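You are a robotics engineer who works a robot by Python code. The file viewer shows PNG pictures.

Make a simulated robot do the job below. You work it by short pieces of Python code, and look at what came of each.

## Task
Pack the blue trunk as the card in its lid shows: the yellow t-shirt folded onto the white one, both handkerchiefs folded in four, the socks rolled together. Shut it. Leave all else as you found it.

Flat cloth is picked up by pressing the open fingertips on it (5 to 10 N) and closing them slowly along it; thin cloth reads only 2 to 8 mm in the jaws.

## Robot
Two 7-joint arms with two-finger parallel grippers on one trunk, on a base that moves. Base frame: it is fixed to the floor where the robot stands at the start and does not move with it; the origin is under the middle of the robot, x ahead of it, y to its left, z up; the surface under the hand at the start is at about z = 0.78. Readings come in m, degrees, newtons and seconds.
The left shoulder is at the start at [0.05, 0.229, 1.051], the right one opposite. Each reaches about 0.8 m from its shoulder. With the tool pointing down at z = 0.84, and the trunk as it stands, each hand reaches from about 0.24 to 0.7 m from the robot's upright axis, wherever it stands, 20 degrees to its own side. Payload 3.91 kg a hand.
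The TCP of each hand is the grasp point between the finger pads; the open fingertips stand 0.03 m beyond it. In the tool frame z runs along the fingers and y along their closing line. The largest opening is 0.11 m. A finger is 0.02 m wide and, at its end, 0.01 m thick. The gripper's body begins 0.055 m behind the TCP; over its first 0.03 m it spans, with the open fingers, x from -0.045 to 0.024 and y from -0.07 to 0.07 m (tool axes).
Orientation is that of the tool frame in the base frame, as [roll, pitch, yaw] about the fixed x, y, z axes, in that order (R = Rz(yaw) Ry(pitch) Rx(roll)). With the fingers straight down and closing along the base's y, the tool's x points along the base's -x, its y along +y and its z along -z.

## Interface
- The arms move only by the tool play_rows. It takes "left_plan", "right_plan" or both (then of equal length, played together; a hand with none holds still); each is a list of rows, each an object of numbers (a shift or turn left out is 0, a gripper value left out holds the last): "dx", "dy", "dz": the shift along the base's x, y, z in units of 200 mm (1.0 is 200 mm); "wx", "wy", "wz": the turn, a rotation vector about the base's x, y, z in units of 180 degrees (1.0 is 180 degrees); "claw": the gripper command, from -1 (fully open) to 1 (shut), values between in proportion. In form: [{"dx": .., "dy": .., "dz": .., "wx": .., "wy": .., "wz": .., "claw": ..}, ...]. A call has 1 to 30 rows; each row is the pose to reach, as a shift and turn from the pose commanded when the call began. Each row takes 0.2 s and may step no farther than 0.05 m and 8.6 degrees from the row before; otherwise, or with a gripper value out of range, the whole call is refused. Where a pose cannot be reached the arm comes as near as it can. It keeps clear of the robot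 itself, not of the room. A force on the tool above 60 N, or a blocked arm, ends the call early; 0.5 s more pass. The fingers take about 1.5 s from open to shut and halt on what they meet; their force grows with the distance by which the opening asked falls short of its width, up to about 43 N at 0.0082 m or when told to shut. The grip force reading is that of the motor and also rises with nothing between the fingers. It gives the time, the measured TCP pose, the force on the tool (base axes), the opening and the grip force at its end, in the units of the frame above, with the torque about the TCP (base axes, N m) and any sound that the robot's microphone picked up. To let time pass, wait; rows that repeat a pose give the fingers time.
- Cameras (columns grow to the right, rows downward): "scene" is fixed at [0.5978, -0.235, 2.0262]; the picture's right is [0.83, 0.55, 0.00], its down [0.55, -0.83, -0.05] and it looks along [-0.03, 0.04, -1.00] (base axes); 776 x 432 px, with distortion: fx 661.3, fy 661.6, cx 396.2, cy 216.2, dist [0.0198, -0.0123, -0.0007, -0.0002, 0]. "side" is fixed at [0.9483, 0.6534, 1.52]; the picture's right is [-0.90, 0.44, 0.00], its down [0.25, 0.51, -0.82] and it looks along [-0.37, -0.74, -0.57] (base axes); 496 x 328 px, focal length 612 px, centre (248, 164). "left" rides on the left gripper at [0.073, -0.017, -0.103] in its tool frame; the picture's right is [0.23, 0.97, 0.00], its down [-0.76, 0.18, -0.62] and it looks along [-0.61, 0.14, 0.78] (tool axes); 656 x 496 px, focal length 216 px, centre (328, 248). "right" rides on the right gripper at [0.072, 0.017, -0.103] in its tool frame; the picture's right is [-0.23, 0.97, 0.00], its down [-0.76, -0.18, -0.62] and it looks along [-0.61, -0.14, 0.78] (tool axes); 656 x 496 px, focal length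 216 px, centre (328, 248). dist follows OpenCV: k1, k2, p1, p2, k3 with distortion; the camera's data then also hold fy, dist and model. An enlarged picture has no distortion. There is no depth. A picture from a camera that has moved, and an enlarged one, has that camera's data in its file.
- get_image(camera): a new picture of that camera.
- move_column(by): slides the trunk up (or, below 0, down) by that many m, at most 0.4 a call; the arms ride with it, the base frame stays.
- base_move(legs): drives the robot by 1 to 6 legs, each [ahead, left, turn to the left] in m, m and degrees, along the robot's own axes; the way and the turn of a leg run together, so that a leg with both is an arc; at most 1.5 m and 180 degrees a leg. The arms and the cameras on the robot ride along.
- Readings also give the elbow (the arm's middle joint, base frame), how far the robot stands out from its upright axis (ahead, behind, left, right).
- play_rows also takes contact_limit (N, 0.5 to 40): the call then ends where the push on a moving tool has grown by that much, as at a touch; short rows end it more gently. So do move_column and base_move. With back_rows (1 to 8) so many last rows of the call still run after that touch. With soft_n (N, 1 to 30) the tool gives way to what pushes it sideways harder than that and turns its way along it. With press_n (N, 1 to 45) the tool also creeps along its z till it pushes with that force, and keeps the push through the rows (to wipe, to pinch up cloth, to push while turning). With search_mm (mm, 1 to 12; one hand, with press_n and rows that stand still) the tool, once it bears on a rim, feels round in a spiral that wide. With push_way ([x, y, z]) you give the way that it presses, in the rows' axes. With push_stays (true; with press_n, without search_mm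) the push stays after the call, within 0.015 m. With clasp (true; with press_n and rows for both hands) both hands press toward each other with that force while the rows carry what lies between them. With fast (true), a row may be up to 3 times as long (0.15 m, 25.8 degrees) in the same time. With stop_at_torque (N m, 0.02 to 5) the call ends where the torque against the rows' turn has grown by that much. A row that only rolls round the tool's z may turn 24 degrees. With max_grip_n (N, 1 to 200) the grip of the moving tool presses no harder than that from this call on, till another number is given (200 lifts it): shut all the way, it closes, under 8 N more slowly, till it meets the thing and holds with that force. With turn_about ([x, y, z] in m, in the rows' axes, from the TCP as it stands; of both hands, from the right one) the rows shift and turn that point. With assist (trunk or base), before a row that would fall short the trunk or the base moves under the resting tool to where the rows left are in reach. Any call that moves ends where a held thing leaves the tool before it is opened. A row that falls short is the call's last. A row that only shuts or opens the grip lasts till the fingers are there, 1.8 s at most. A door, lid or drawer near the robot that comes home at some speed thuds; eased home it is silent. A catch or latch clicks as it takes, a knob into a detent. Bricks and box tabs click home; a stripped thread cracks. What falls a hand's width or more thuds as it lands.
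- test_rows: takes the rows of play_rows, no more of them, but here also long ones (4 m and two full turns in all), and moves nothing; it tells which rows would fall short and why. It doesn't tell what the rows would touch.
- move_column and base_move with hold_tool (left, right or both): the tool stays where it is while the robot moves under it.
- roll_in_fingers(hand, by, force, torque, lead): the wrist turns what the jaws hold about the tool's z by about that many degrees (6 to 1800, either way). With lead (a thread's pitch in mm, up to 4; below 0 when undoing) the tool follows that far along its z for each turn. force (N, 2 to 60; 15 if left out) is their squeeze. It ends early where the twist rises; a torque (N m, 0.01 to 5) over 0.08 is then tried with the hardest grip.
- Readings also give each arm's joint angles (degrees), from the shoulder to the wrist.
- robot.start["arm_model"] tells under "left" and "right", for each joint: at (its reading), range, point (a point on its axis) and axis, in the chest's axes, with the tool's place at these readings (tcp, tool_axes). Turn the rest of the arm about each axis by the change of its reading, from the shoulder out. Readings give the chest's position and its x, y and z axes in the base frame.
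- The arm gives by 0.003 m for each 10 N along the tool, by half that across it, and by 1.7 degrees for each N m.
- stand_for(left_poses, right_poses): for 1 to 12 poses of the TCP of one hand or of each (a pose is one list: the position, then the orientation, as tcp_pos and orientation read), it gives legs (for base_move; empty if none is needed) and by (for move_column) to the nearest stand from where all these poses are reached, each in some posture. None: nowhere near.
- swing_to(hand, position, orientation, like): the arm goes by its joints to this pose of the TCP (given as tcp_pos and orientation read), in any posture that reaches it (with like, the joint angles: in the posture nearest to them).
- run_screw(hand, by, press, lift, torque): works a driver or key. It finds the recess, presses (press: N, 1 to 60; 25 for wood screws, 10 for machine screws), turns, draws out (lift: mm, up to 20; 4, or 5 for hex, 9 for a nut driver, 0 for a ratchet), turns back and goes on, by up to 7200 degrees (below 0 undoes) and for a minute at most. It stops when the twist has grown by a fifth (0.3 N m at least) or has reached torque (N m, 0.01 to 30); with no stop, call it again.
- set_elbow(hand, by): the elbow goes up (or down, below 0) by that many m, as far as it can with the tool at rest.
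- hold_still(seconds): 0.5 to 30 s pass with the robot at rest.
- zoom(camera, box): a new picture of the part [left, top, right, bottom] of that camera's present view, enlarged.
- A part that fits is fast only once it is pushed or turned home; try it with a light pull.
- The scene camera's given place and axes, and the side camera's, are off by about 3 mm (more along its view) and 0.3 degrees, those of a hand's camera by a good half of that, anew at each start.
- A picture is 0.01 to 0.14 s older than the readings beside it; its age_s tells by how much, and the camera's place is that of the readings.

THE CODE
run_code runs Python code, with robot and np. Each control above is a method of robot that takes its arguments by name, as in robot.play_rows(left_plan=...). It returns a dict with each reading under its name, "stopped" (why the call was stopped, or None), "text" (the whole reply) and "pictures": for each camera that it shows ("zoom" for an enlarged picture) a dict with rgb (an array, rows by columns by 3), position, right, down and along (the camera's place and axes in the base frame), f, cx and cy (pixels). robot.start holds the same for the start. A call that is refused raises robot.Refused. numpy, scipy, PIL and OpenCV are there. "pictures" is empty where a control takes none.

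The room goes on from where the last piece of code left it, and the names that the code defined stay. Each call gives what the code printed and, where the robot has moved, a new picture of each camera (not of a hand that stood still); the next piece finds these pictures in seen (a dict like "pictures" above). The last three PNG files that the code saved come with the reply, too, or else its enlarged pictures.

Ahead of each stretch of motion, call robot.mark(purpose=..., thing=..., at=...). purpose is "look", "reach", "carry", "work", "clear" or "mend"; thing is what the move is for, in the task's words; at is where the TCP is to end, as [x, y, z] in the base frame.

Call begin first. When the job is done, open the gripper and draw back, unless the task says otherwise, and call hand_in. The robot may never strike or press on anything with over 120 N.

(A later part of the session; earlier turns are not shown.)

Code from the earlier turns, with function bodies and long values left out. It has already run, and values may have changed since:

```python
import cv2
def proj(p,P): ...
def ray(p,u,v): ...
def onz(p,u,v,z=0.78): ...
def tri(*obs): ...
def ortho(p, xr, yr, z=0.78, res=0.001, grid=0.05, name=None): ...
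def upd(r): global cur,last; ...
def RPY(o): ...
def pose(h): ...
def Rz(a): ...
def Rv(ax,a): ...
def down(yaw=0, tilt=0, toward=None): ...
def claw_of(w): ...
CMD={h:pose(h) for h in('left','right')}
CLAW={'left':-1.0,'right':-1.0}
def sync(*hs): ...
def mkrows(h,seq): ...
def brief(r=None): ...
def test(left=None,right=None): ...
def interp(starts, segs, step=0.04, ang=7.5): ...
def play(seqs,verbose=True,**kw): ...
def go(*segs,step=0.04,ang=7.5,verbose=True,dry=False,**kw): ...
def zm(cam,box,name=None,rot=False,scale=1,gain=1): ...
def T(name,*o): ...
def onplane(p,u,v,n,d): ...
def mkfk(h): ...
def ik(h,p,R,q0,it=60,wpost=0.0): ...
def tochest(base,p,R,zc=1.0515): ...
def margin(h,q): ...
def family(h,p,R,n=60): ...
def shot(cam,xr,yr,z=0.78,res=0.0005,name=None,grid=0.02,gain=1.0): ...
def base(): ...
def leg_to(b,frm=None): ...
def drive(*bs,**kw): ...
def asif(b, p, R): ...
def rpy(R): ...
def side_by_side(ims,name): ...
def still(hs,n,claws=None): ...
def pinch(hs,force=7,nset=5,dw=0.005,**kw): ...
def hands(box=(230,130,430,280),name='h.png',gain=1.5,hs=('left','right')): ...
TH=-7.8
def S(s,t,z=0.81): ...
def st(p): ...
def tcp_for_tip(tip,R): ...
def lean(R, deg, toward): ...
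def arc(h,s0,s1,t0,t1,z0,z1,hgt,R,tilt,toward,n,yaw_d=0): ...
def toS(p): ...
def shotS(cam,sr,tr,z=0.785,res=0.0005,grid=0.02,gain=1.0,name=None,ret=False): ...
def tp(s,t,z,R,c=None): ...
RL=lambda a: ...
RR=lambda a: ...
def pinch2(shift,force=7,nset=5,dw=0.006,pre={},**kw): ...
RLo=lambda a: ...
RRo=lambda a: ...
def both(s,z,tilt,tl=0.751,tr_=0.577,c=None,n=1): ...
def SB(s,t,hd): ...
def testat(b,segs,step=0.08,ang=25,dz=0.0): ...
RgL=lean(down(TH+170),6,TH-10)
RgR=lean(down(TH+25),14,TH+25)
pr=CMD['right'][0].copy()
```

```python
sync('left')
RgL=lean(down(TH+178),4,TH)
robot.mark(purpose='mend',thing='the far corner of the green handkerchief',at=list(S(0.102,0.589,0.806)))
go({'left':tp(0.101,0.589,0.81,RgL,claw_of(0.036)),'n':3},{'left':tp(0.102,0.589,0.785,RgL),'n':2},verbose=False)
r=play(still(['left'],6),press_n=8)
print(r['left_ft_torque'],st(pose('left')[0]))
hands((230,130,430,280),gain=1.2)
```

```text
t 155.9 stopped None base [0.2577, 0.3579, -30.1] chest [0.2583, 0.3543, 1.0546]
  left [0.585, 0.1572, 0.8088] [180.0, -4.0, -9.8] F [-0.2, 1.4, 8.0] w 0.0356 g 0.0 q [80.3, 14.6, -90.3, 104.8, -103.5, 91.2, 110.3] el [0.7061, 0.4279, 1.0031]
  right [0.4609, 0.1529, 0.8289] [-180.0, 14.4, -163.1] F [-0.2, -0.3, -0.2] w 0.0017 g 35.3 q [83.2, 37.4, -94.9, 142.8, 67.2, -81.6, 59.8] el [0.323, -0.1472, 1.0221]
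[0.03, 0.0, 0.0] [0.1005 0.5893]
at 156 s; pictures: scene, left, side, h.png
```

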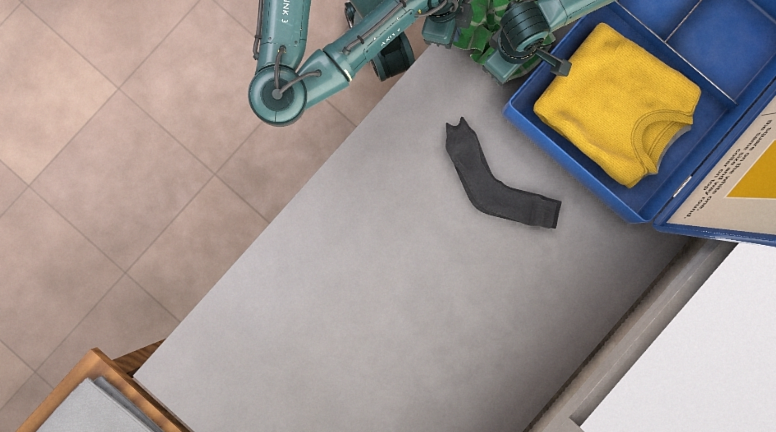

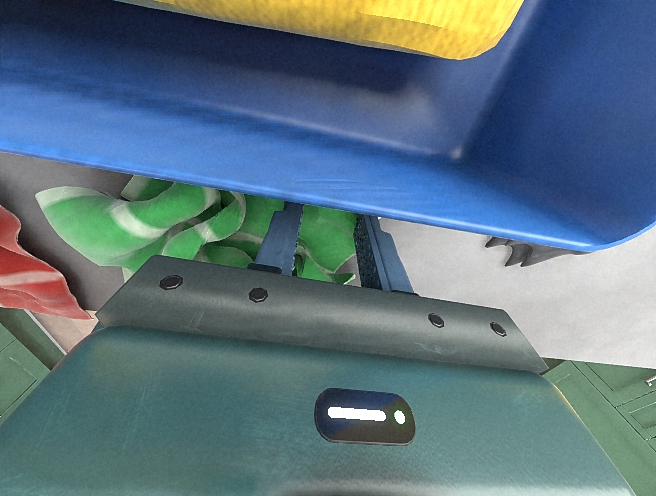

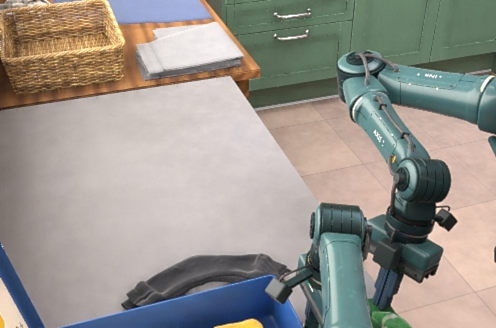

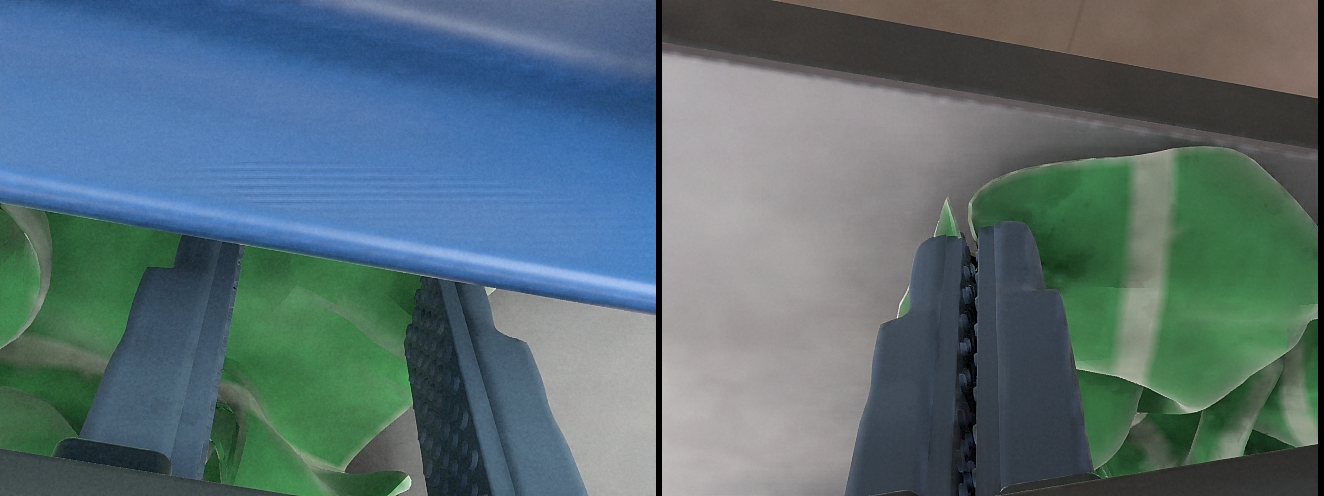

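```python
def pinch2(shift,force=7,nset=5,dw=0.006,pre={},wlast=0.014,**kw):
    hs=list(shift);ws={h:0.11*(1-CLAW[h])/2 for h in hs};n=max(1,int(np.ceil((max(ws.values())-wlast)/dw)))
    seqs={}
    for h in hs:
        p,R=CMD[h];d=np.asarray(shift[h],float);p=p+np.asarray(pre.get(h,[0,0,0]),float)
        wl=[ws[h]+(wlast-ws[h])*i/n for i in range(n+1)]
        seqs[h]=[(p,R,CLAW[h])]*nset+[(p+d*min(1,(1-w/ws[h])+0.7*dw/ws[h]),R,claw_of(w)) for w in wl]+[(p+d,R,1.0)]*3
    r=play(seqs,press_n=force,**kw)
    for h in hs: CMD[h]=(CMD[h][0]+0.002*CMD[h][1].apply([0,0,1]),CMD[h][1])
    return r
r=pinch2({'left':[0,0,0]},8,nset=1)
hands((230,130,430,280),gain=1.2)
```

```text
t 159.2 stopped None base [0.2577, 0.3579, -30.1] chest [0.2581, 0.3544, 1.0547]
  left [0.5852, 0.1563, 0.8088] [180.0, -4.0, -9.8] F [-0.4, 1.2, 9.5] w 0.0022 g 43.2 q [80.2, 14.5, -90.3, 104.6, -103.6, 91.2, 110.3] el [0.7061, 0.4279, 1.0031]
  right [0.4609, 0.153, 0.8294] [-179.9, 14.4, -163.1] F [-0.2, -0.3, 0.0] w 0.0017 g 35.4 q [83.2, 37.4, -94.8, 142.8, 67.2, -81.6, 59.8] el [0.323, -0.147, 1.0229]
at 159 s; pictures: scene, left, side, h.png
```

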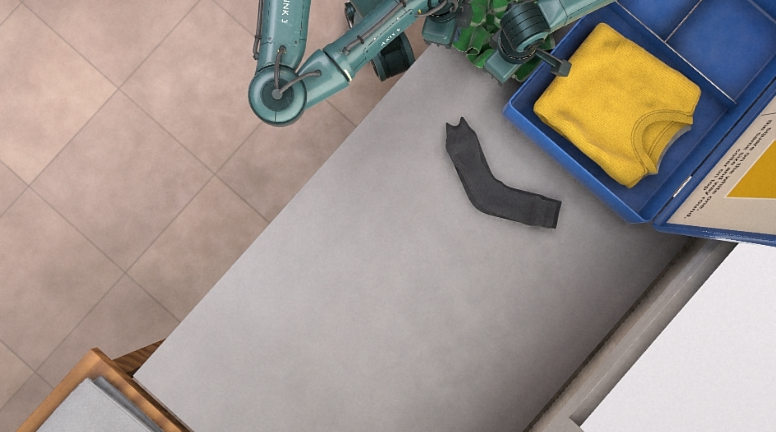

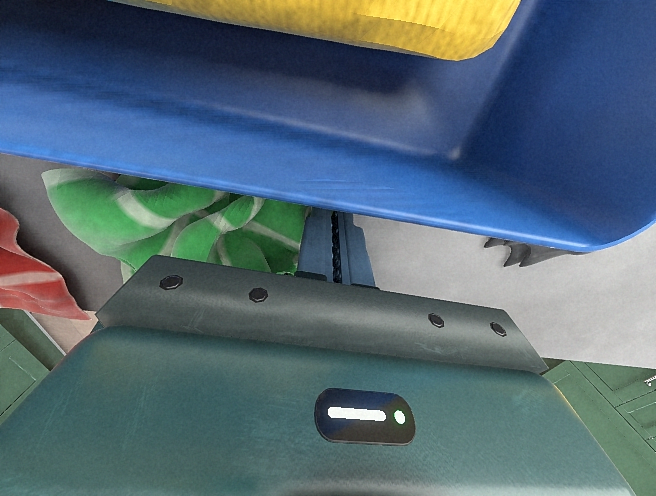

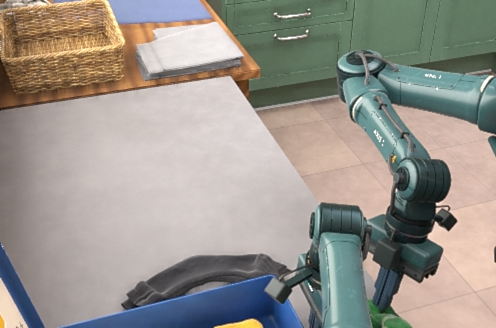

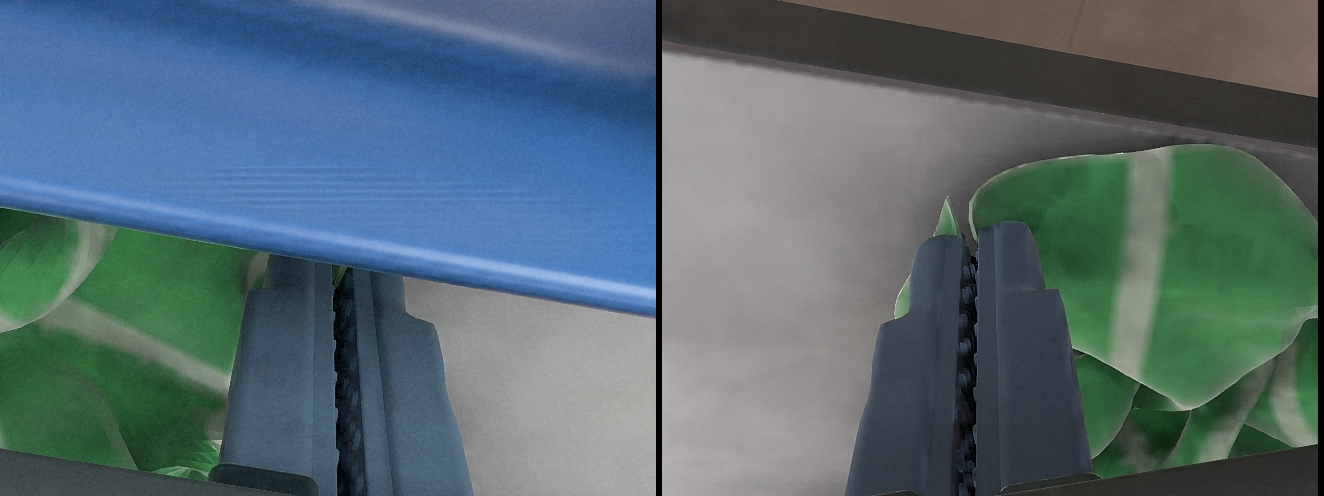

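```python
RFl=down(TH+180);RFr=down(TH)
robot.mark(purpose='carry',thing='the green handkerchief, to spread it on the table',at=list(S(0.23,0.50,1.12)))
segs=[{'left':tp(0.10,0.585,0.83,RgL),'right':tp(-0.015,0.57,0.83,RgR)},
      {'left':tp(0.13,0.54,0.95,RFl),'right':tp(0.0,0.53,0.955,lean(RFr,8,TH))},
      {'left':tp(0.23,0.49,1.09,RFl),'right':tp(0.025,0.49,1.095,RFr)}]
n,t=go(*segs,dry=True);print(n,t)
if 'every row' in t:
    go(*segs,step=0.03)
    zm('side',[150,60,450,328],'sd.png',scale=2.2)
```

```text
11 left hand would fall short: row 11 (row 11: joint 2 at its end (1 is at the shoulder); short by 0.006 m and 0.0 degrees; the last pose is in reach with the trunk moved by 0.05 m; with assist the robot looks for a place from which the rows are in reach)
at 159 s; pictures: scene, side
```

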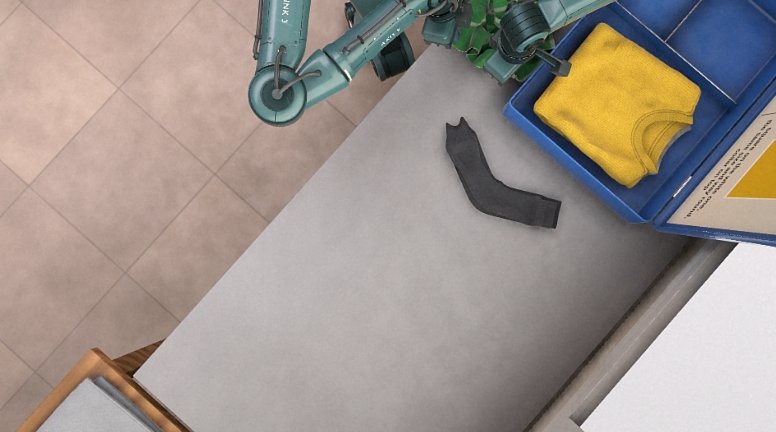

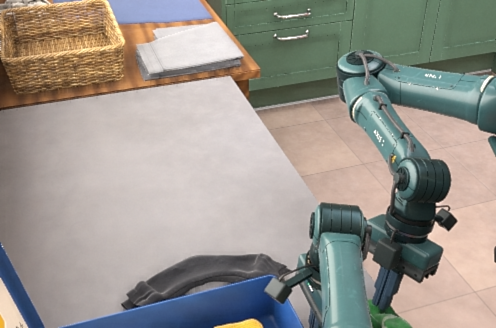

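```python
segs=[{'left':tp(0.10,0.585,0.83,RgL),'right':tp(-0.015,0.57,0.83,RgR)},
      {'left':tp(0.13,0.54,0.95,lean(RFl,6,TH-90)),'right':tp(0.0,0.53,0.955,lean(RFr,8,TH))},
      {'left':tp(0.23,0.49,1.09,lean(RFl,14,TH-90)),'right':tp(0.025,0.49,1.095,RFr)}]
n,t=go(*segs,dry=True);print(n,t)
if 'every row' in t:
    go(*segs,step=0.03)
    zm('side',[150,60,450,328],'sd.png',scale=2.2)
```

```text
11 every row is in reach
t 162.2 stopped None base [0.2576, 0.3579, -30.1] chest [0.2586, 0.3541, 1.0541]
  left [0.7003, 0.0497, 1.1176] [165.9, -0.2, -7.7] F [-0.5, 0.0, -0.1] w 0.0022 g 43.2 q [108.9, -2.3, -68.2, 46.7, -86.4, 104.2, 76.2] el [0.6521, 0.356, 1.1609]
  right [0.4971, 0.0686, 1.125] [179.8, 0.1, 172.0] F [-0.1, -0.3, -0.3] w 0.0017 g 35.8 q [127.1, 36.3, -84.9, 103.4, 126.9, -107.4, 52.3] el [0.2832, -0.1181, 1.213]
at 162 s; pictures: scene, right, left, side, sd.png
```

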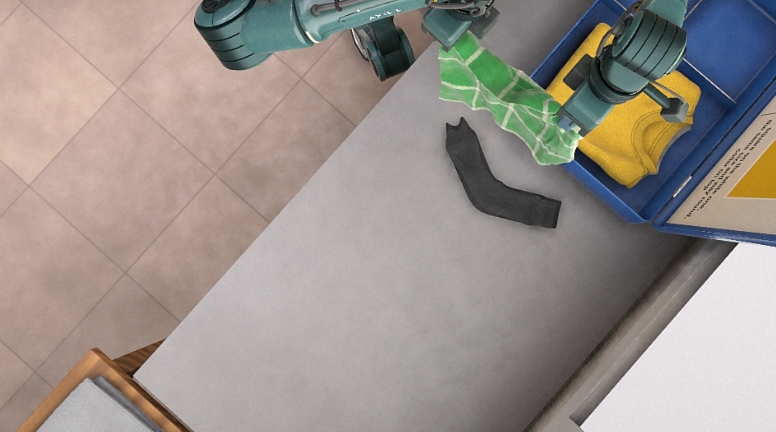

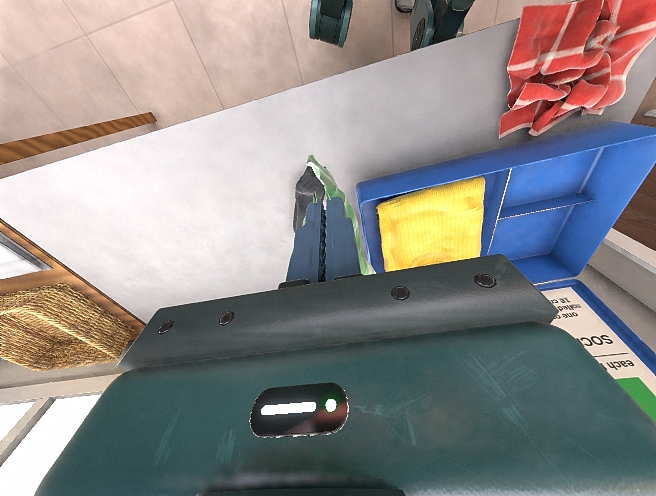

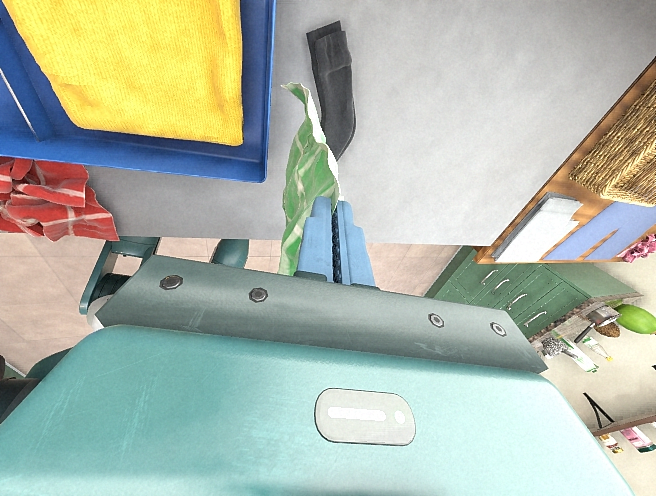

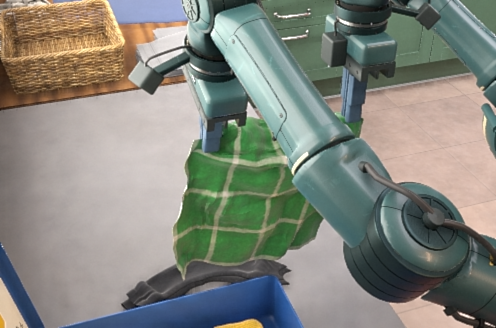

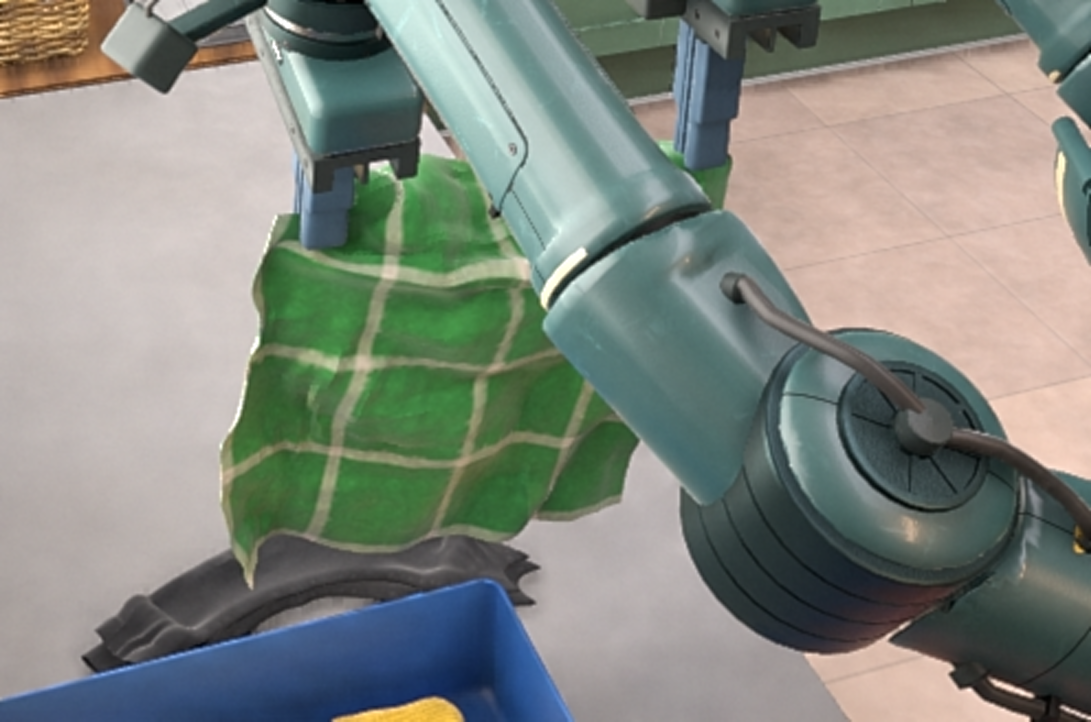

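```python
a=toS(zm('side',[150,60,450,328]));b=toS(zm('scene',[420,10,620,180],'sc.png',scale=1.5));pL=toS(seen['left']);pR=toS(seen['right'])
X,e=tri((a,249/2.2,587/2.2),(pL,281,85));print('far bottom',X,e)
X2,e=tri((a,622/2.2,503/2.2),(pR,309,155));print('near bottom',X2,e,np.linalg.norm(X-X2))
for n,u,v in[('c11',388,268),('c12',362,362),('c13',335,452),('c14',318,535),('c21',520,272),('c22',485,370),('c23',462,462),('c24',440,530)]: print(n,onplane(a,u/2.2,v/2.2,[0,1,0],0.50))
```

```text
far bottom [0.2829 0.5136 0.9001] [9.615530051362291e-05, 9.615530051355365e-05]
near bottom [0.0438 0.4543 0.8421] [0.004577569451129185, 0.004577569451129131] 0.2530579911880696
c11 [0.2003 0.5    1.075 ]
c12 [0.2145 0.5    1.0215]
c13 [0.2302 0.5    0.9671]
c14 [0.2414 0.5    0.9125]
c21 [0.1314 0.5    1.0578]
c22 [0.1487 0.5    1.0004]
c23 [0.1605 0.5    0.9413]
c24 [0.1727 0.5    0.8957]
at 165 s; pictures: sc.png
```

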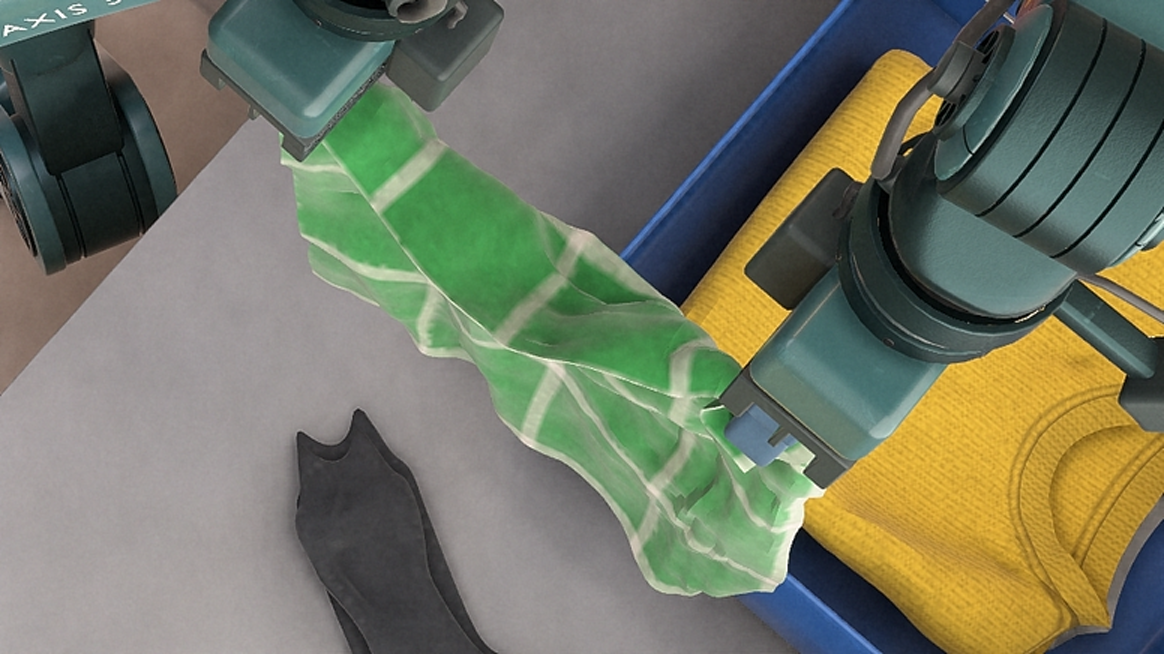

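```python
sync()
def fl(t,z,a=0,sf=0.312,sn=0.085,c=None,n=1,tf=0.0,zf=0.0):
    return {'left':tp(sf,t+tf,z-0.004+zf,lean(RFl,a,TH-90),c),'right':tp(sn,t,z+0.003,lean(RFr,a,TH-90),c),'n':n}
B=SB(-0.22,0.23,-22)
lay=[fl(-0.01,1.03,8),fl(0.03,0.99,4),fl(0.11,0.93),fl(0.20,0.865),fl(0.28,0.815)]
print(testat(B,lay+[fl(0.17,0.86),fl(0.05,0.79)],step=0.05))
```

```text
(17, 'left hand would fall short: row 2 (row 2: joint 2 at its end (1 is at the shoulder); short by 0.023 m and 3.0 degrees; another posture of the arm reaches the last pose; with assist the robot looks for a place from which the rows are in reach)')
at 165 s; pictures: scene, side
```

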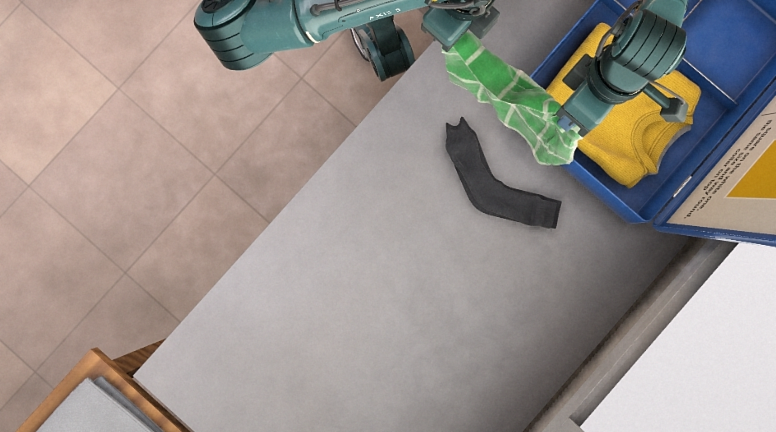

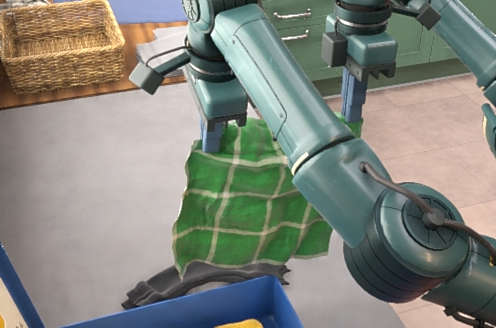

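```python
B=SB(-0.22,0.20,-22)
lay=[fl(-0.005,1.03,12),fl(0.03,0.99,6),fl(0.11,0.93),fl(0.20,0.865),fl(0.275,0.815)]
n,t=testat(B,lay+[fl(0.17,0.86),fl(0.05,0.79)],step=0.05);print(t)
if 'every row' in t:
    drive(B)
    n,t=go(*lay,dry=True);print(t)
    if 'every row' in t:
        robot.mark(purpose='work',thing='lay the green handkerchief out flat',at=list(S(0.312,0.275,0.845)))
        go(*lay,step=0.028)
        sr,tr=(0.02,0.40),(-0.04,0.36)
        side_by_side([shotS('scene',sr,tr,0.781,0.0006),shotS('side',sr,tr,0.781,0.0006)],'v.png')
```

```text
every row is in reach
t 169.6 stopped None base [0.2167, -0.1774, -22.4] chest [0.2172, -0.1791, 1.0541]
  left [0.6954, -0.4228, 1.1171] [165.9, -0.3, -0.1] F [-0.4, 0.0, 0.0] w 0.0022 g 42.7 q [108.8, -2.2, -68.2, 46.9, -86.3, 104.2, 76.3] el [0.608, -0.125, 1.161]
  right [0.4908, -0.4306, 1.1253] [179.9, 0.1, 179.6] F [-0.1, -0.4, 0.0] w 0.0017 g 35.2 q [127.0, 36.3, -84.8, 103.5, 126.8, -107.4, 52.5] el [0.304, -0.6439, 1.2132]
every row is in reach
t 173.6 stopped None base [0.2167, -0.1773, -22.4] chest [0.2174, -0.179, 1.0536]
  left [0.7523, -0.1822, 0.8408] [-180.0, 0.1, -7.8] F [-0.7, -0.5, -0.3] w 0.0022 g 42.9 q [80.6, 41.9, -81.0, 93.5, -96.7, 93.2, 65.5] el [0.6469, 0.099, 1.017]
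  right [0.5275, -0.152, 0.8475] [179.9, 0.0, 172.2] F [0.4, -0.9, 0.3] w 0.0017 g 36.0 q [105.3, -13.6, -103.6, 96.6, 103.5, -71.6, 91.6] el [0.4769, -0.4352, 1.1269]
at 174 s; pictures: scene, right, left, side, v.png
```

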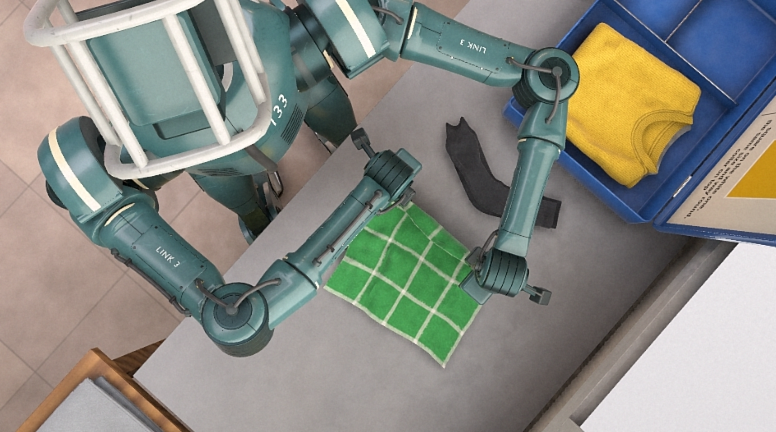

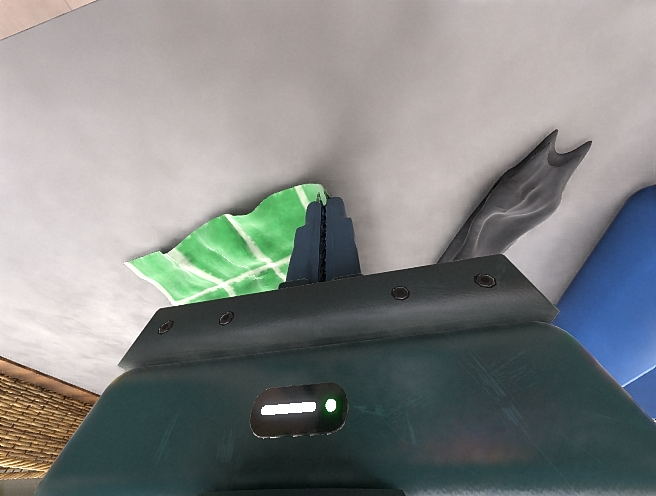

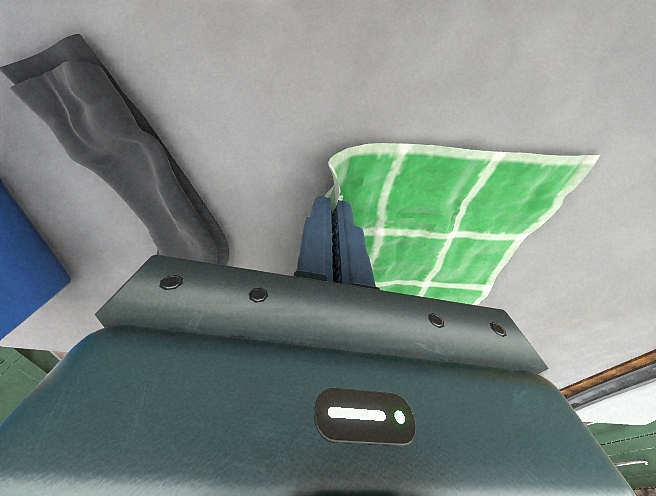

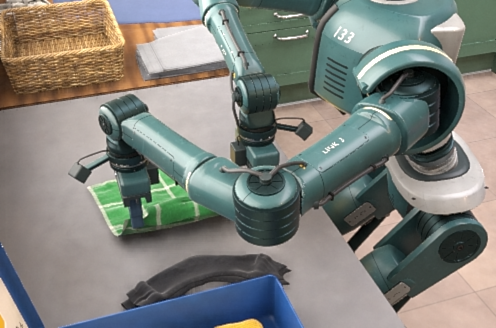

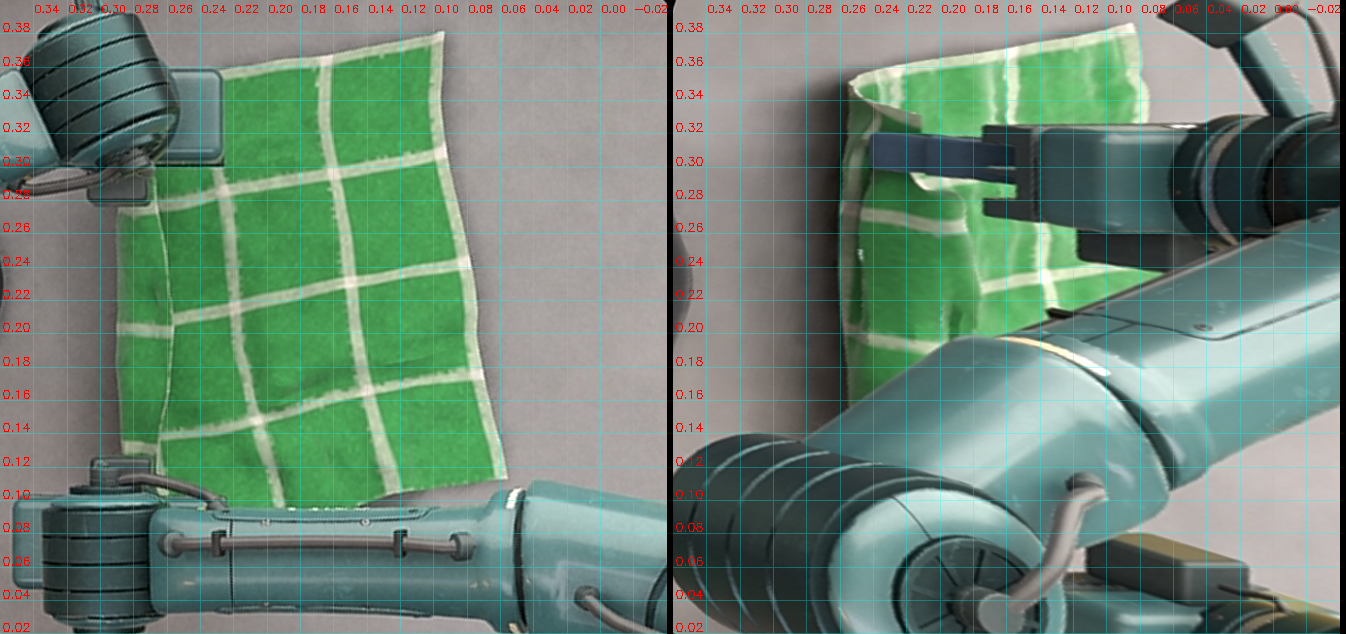

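```python
sync()
def fl2(F,N,z,yaw=0,c=None,n=1,cf=None,zf=0):
    return {'left':tp(F[0],F[1],z-0.004+zf,Rz(yaw)*RFl,cf if cf is not None else c),'right':tp(N[0],N[1],z+0.003,Rz(yaw)*RFr,c),'n':n}
F1=np.array([0.3453,0.1273]);N1=np.array([0.1241,0.0838]);ea=np.array([-0.19,0.98])
segs=[fl2(F1+0.135*ea,N1+0.16*ea,0.838,4,n=2),fl2(F1+0.092*ea,N1+0.105*ea,0.852,8,n=3),fl2(F1+0.05*ea,N1+0.056*ea,0.84,10,n=3),fl2(F1+0.018*ea,N1+0.02*ea,0.815,10,n=2),fl2(F1+0.005*ea,N1+0.005*ea,0.795,10,n=2)]
n,t=go(*segs,dry=True);print(n,t)
if 'every row' in t:
    robot.mark(purpose='work',thing='fold the green handkerchief in half',at=list(S(*F1,0.815)))
    go(*segs)
    sr,tr=(0.06,0.42),(0.02,0.28)
    side_by_side([shotS('scene',sr,tr,0.783,0.0005),shotS('left',sr,tr,0.779,0.0005),shotS('right',sr,tr,0.785,0.0005)],'v.png')
    hands((200,110,460,290),gain=1.0)
```

```text
12 every row is in reach
t 177.1 stopped None base [0.2167, -0.1773, -22.4] chest [0.2174, -0.1789, 1.0539]
  left [0.7638, -0.3292, 0.8219] [179.7, -0.1, 2.3] F [-1.1, -0.2, -0.3] w 0.0022 g 43.0 q [81.3, 14.2, -82.7, 64.5, -99.8, 90.7, 74.4] el [0.6522, -0.0491, 1.0103]
  right [0.5392, -0.3417, 0.8286] [-180.0, 0.0, -177.9] F [0.8, -0.1, -0.1] w 0.0017 g 35.6 q [103.5, 18.9, -110.5, 112.9, 96.0, -70.4, 66.1] el [0.4149, -0.5981, 1.1169]
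at 177 s; pictures: scene, right, left, side, v.png, h.png
```

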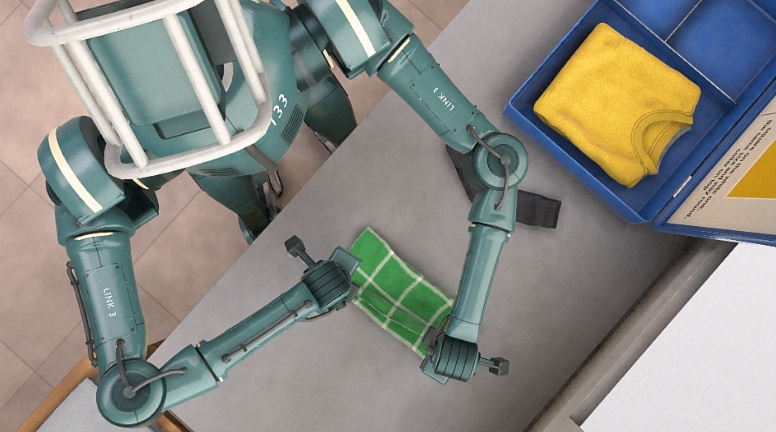

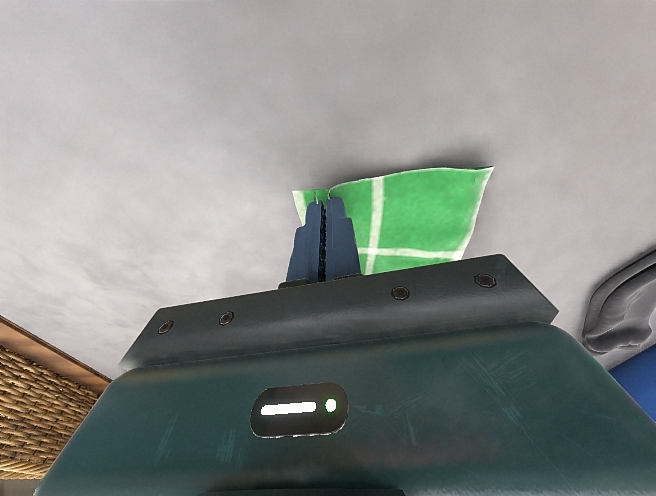

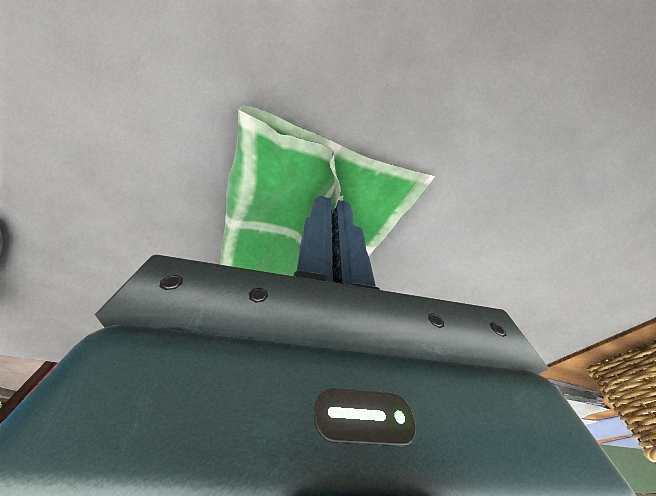

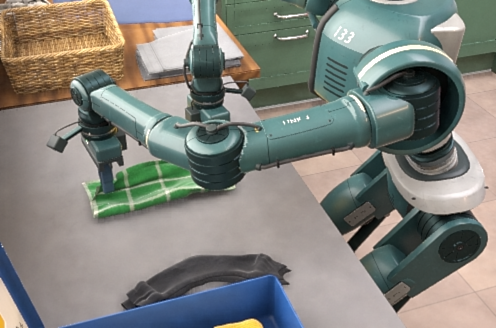

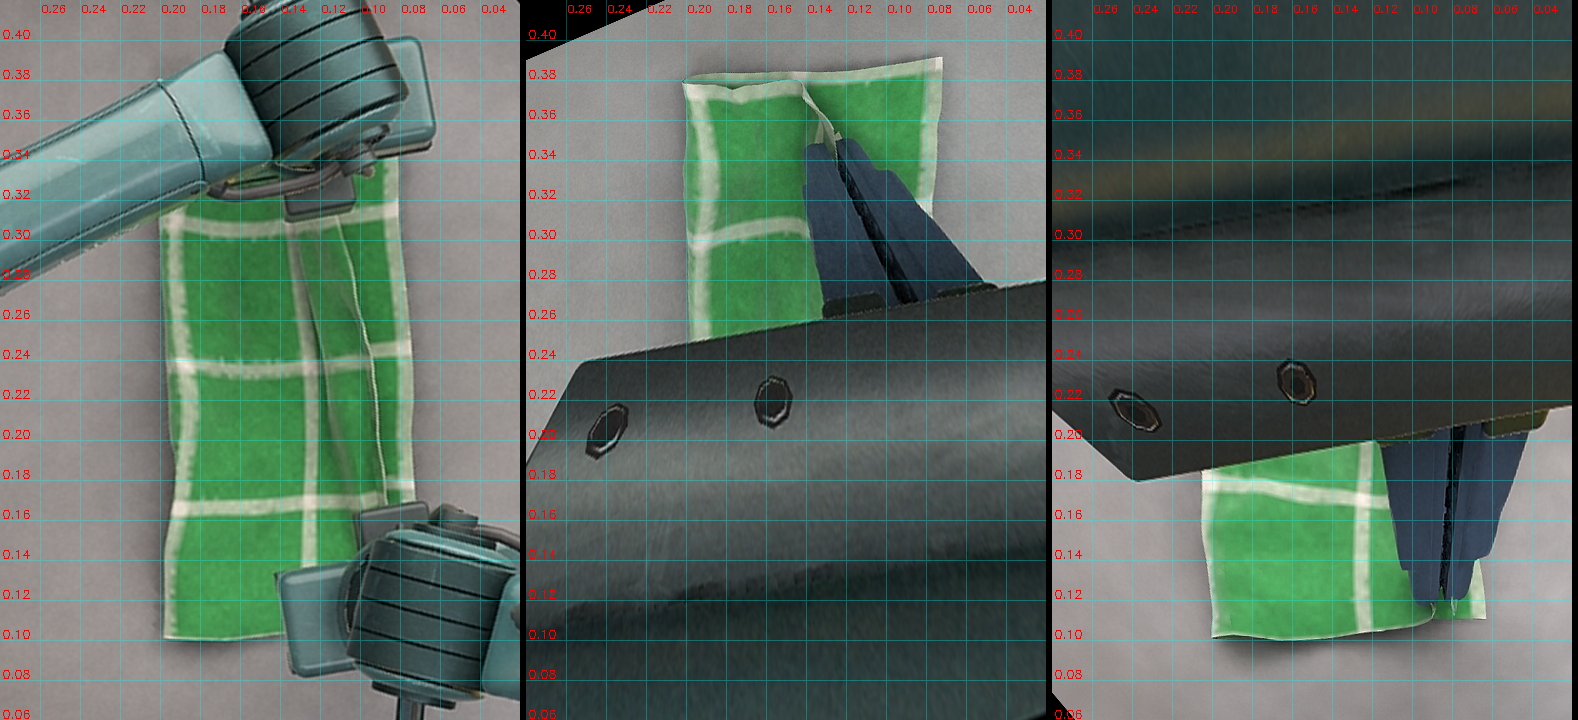

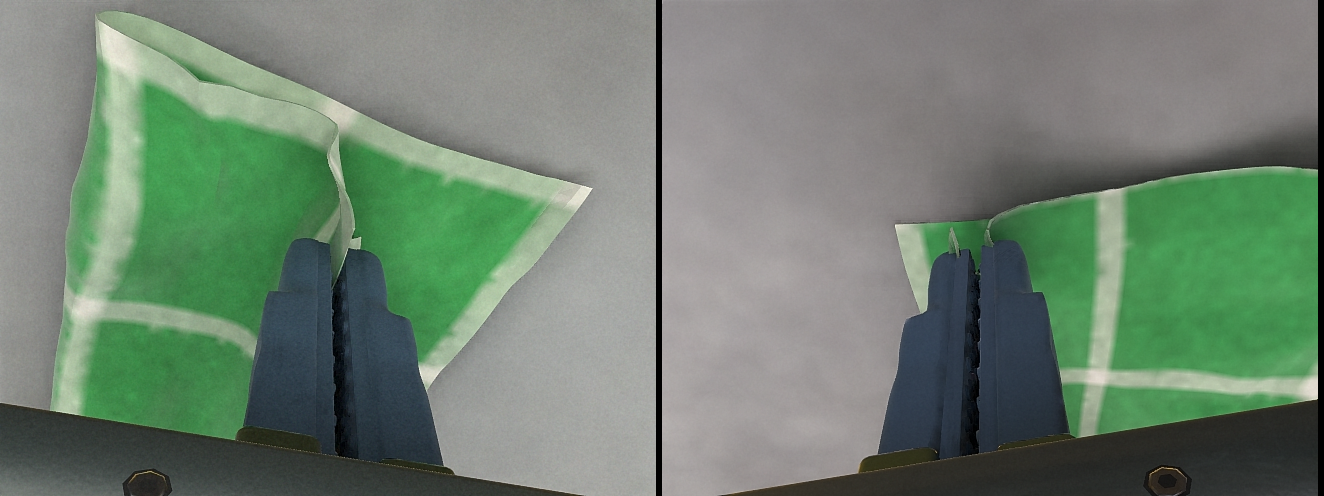

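```python
sync()
F2=F1+[0.005,0.0];N2=N1+[0.002,0.004];ea=np.array([-0.09,0.996])
segs=[fl2(F2,N2,0.7865,6,n=2),fl2(F2-0.023*ea,N2-0.017*ea,0.786,6,c=claw_of(0.036),cf=claw_of(0.048),n=6),fl2(F2-0.028*ea,N2-0.022*ea,0.789,6,n=2)]
go(*segs,verbose=False)
robot.mark(purpose='clear',thing='the green handkerchief, folded in half',at=list(S(0.33,0.10,0.90)))
go(fl2(F2-0.03*ea,N2-0.025*ea,0.87,6))
side_by_side([shotS('scene',sr,tr,0.783,0.0005),shotS('left',sr,tr,0.779,0.0005),shotS('right',sr,tr,0.785,0.0005)],'v.png')
hands((180,70,480,290),gain=1.0)
```

```text
t 181.2 stopped None base [0.2167, -0.1773, -22.4] chest [0.2176, -0.1788, 1.0549]
  left [0.7687, -0.3644, 0.896] [-179.5, 0.2, -1.9] F [-0.5, -0.3, 0.1] w 0.0479 g 0.0 q [89.0, 5.5, -80.6, 52.1, -96.5, 97.2, 66.7] el [0.6418, -0.0962, 1.0527]
  right [0.541, -0.3679, 0.9021] [-180.0, 0.0, 178.3] F [-0.3, -0.2, 0.1] w 0.0356 g 0.0 q [111.5, 24.6, -105.9, 113.3, 105.7, -76.6, 63.4] el [0.3853, -0.6171, 1.1559]
at 181 s; pictures: scene, right, left, side, v.png, h.png
```

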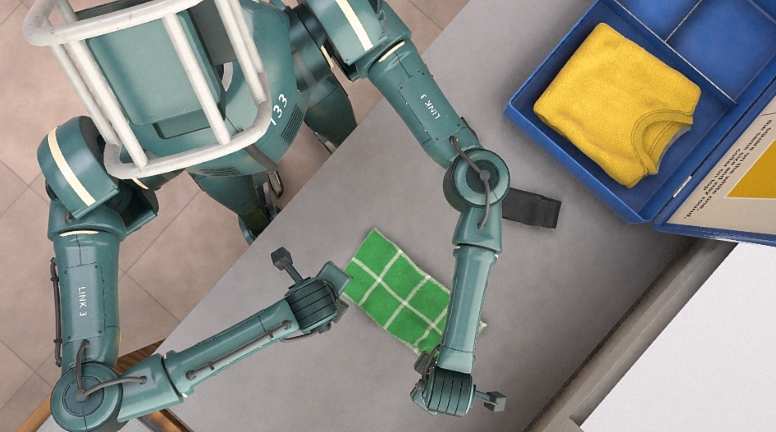

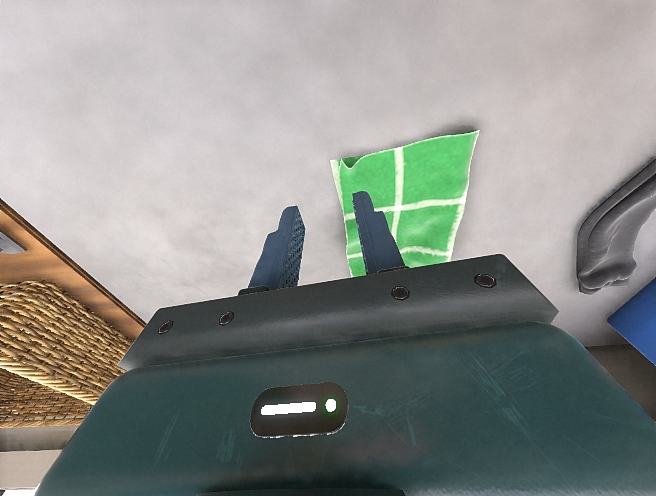

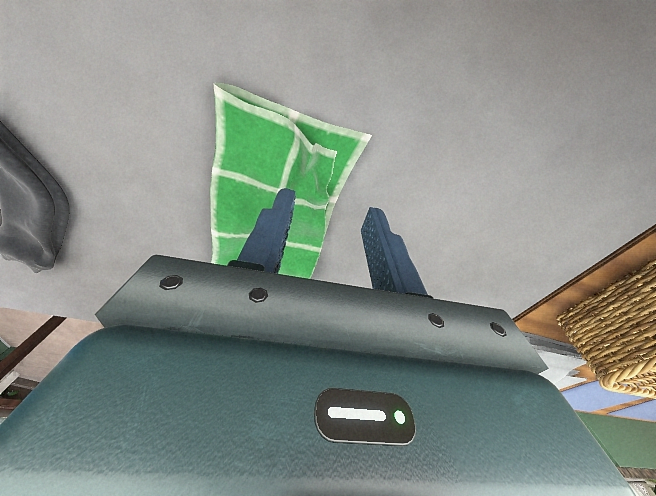

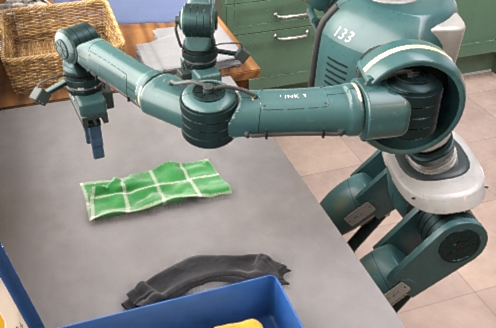

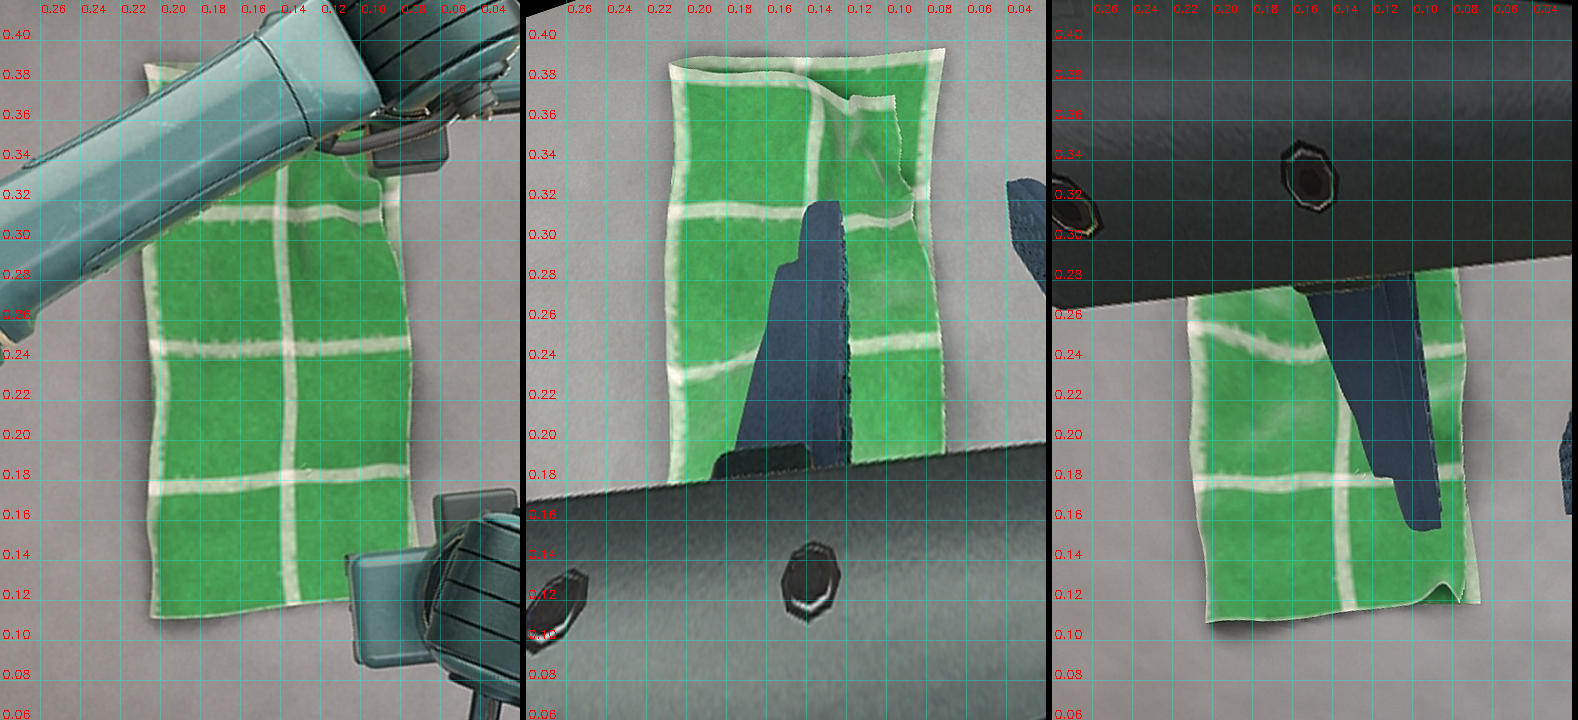

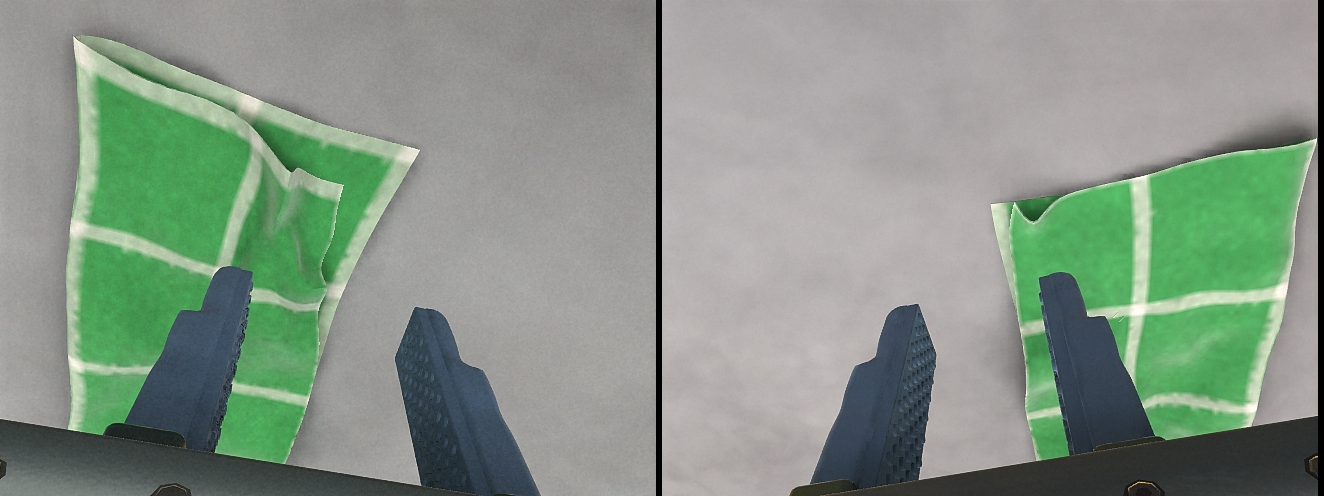

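```python
im,p=shotS('left',(0.29,0.41),(0.05,0.17),0.780,0.0002,grid=0.01,ret=True)
q=toS(zm('side',[75,165,135,225]))
side_by_side([im,cv2.resize(q['rgb'],None,fx=1.8,fy=1.8,interpolation=cv2.INTER_CUBIC)],'v.png')
```

```text
at 181 s; pictures: v.png
```

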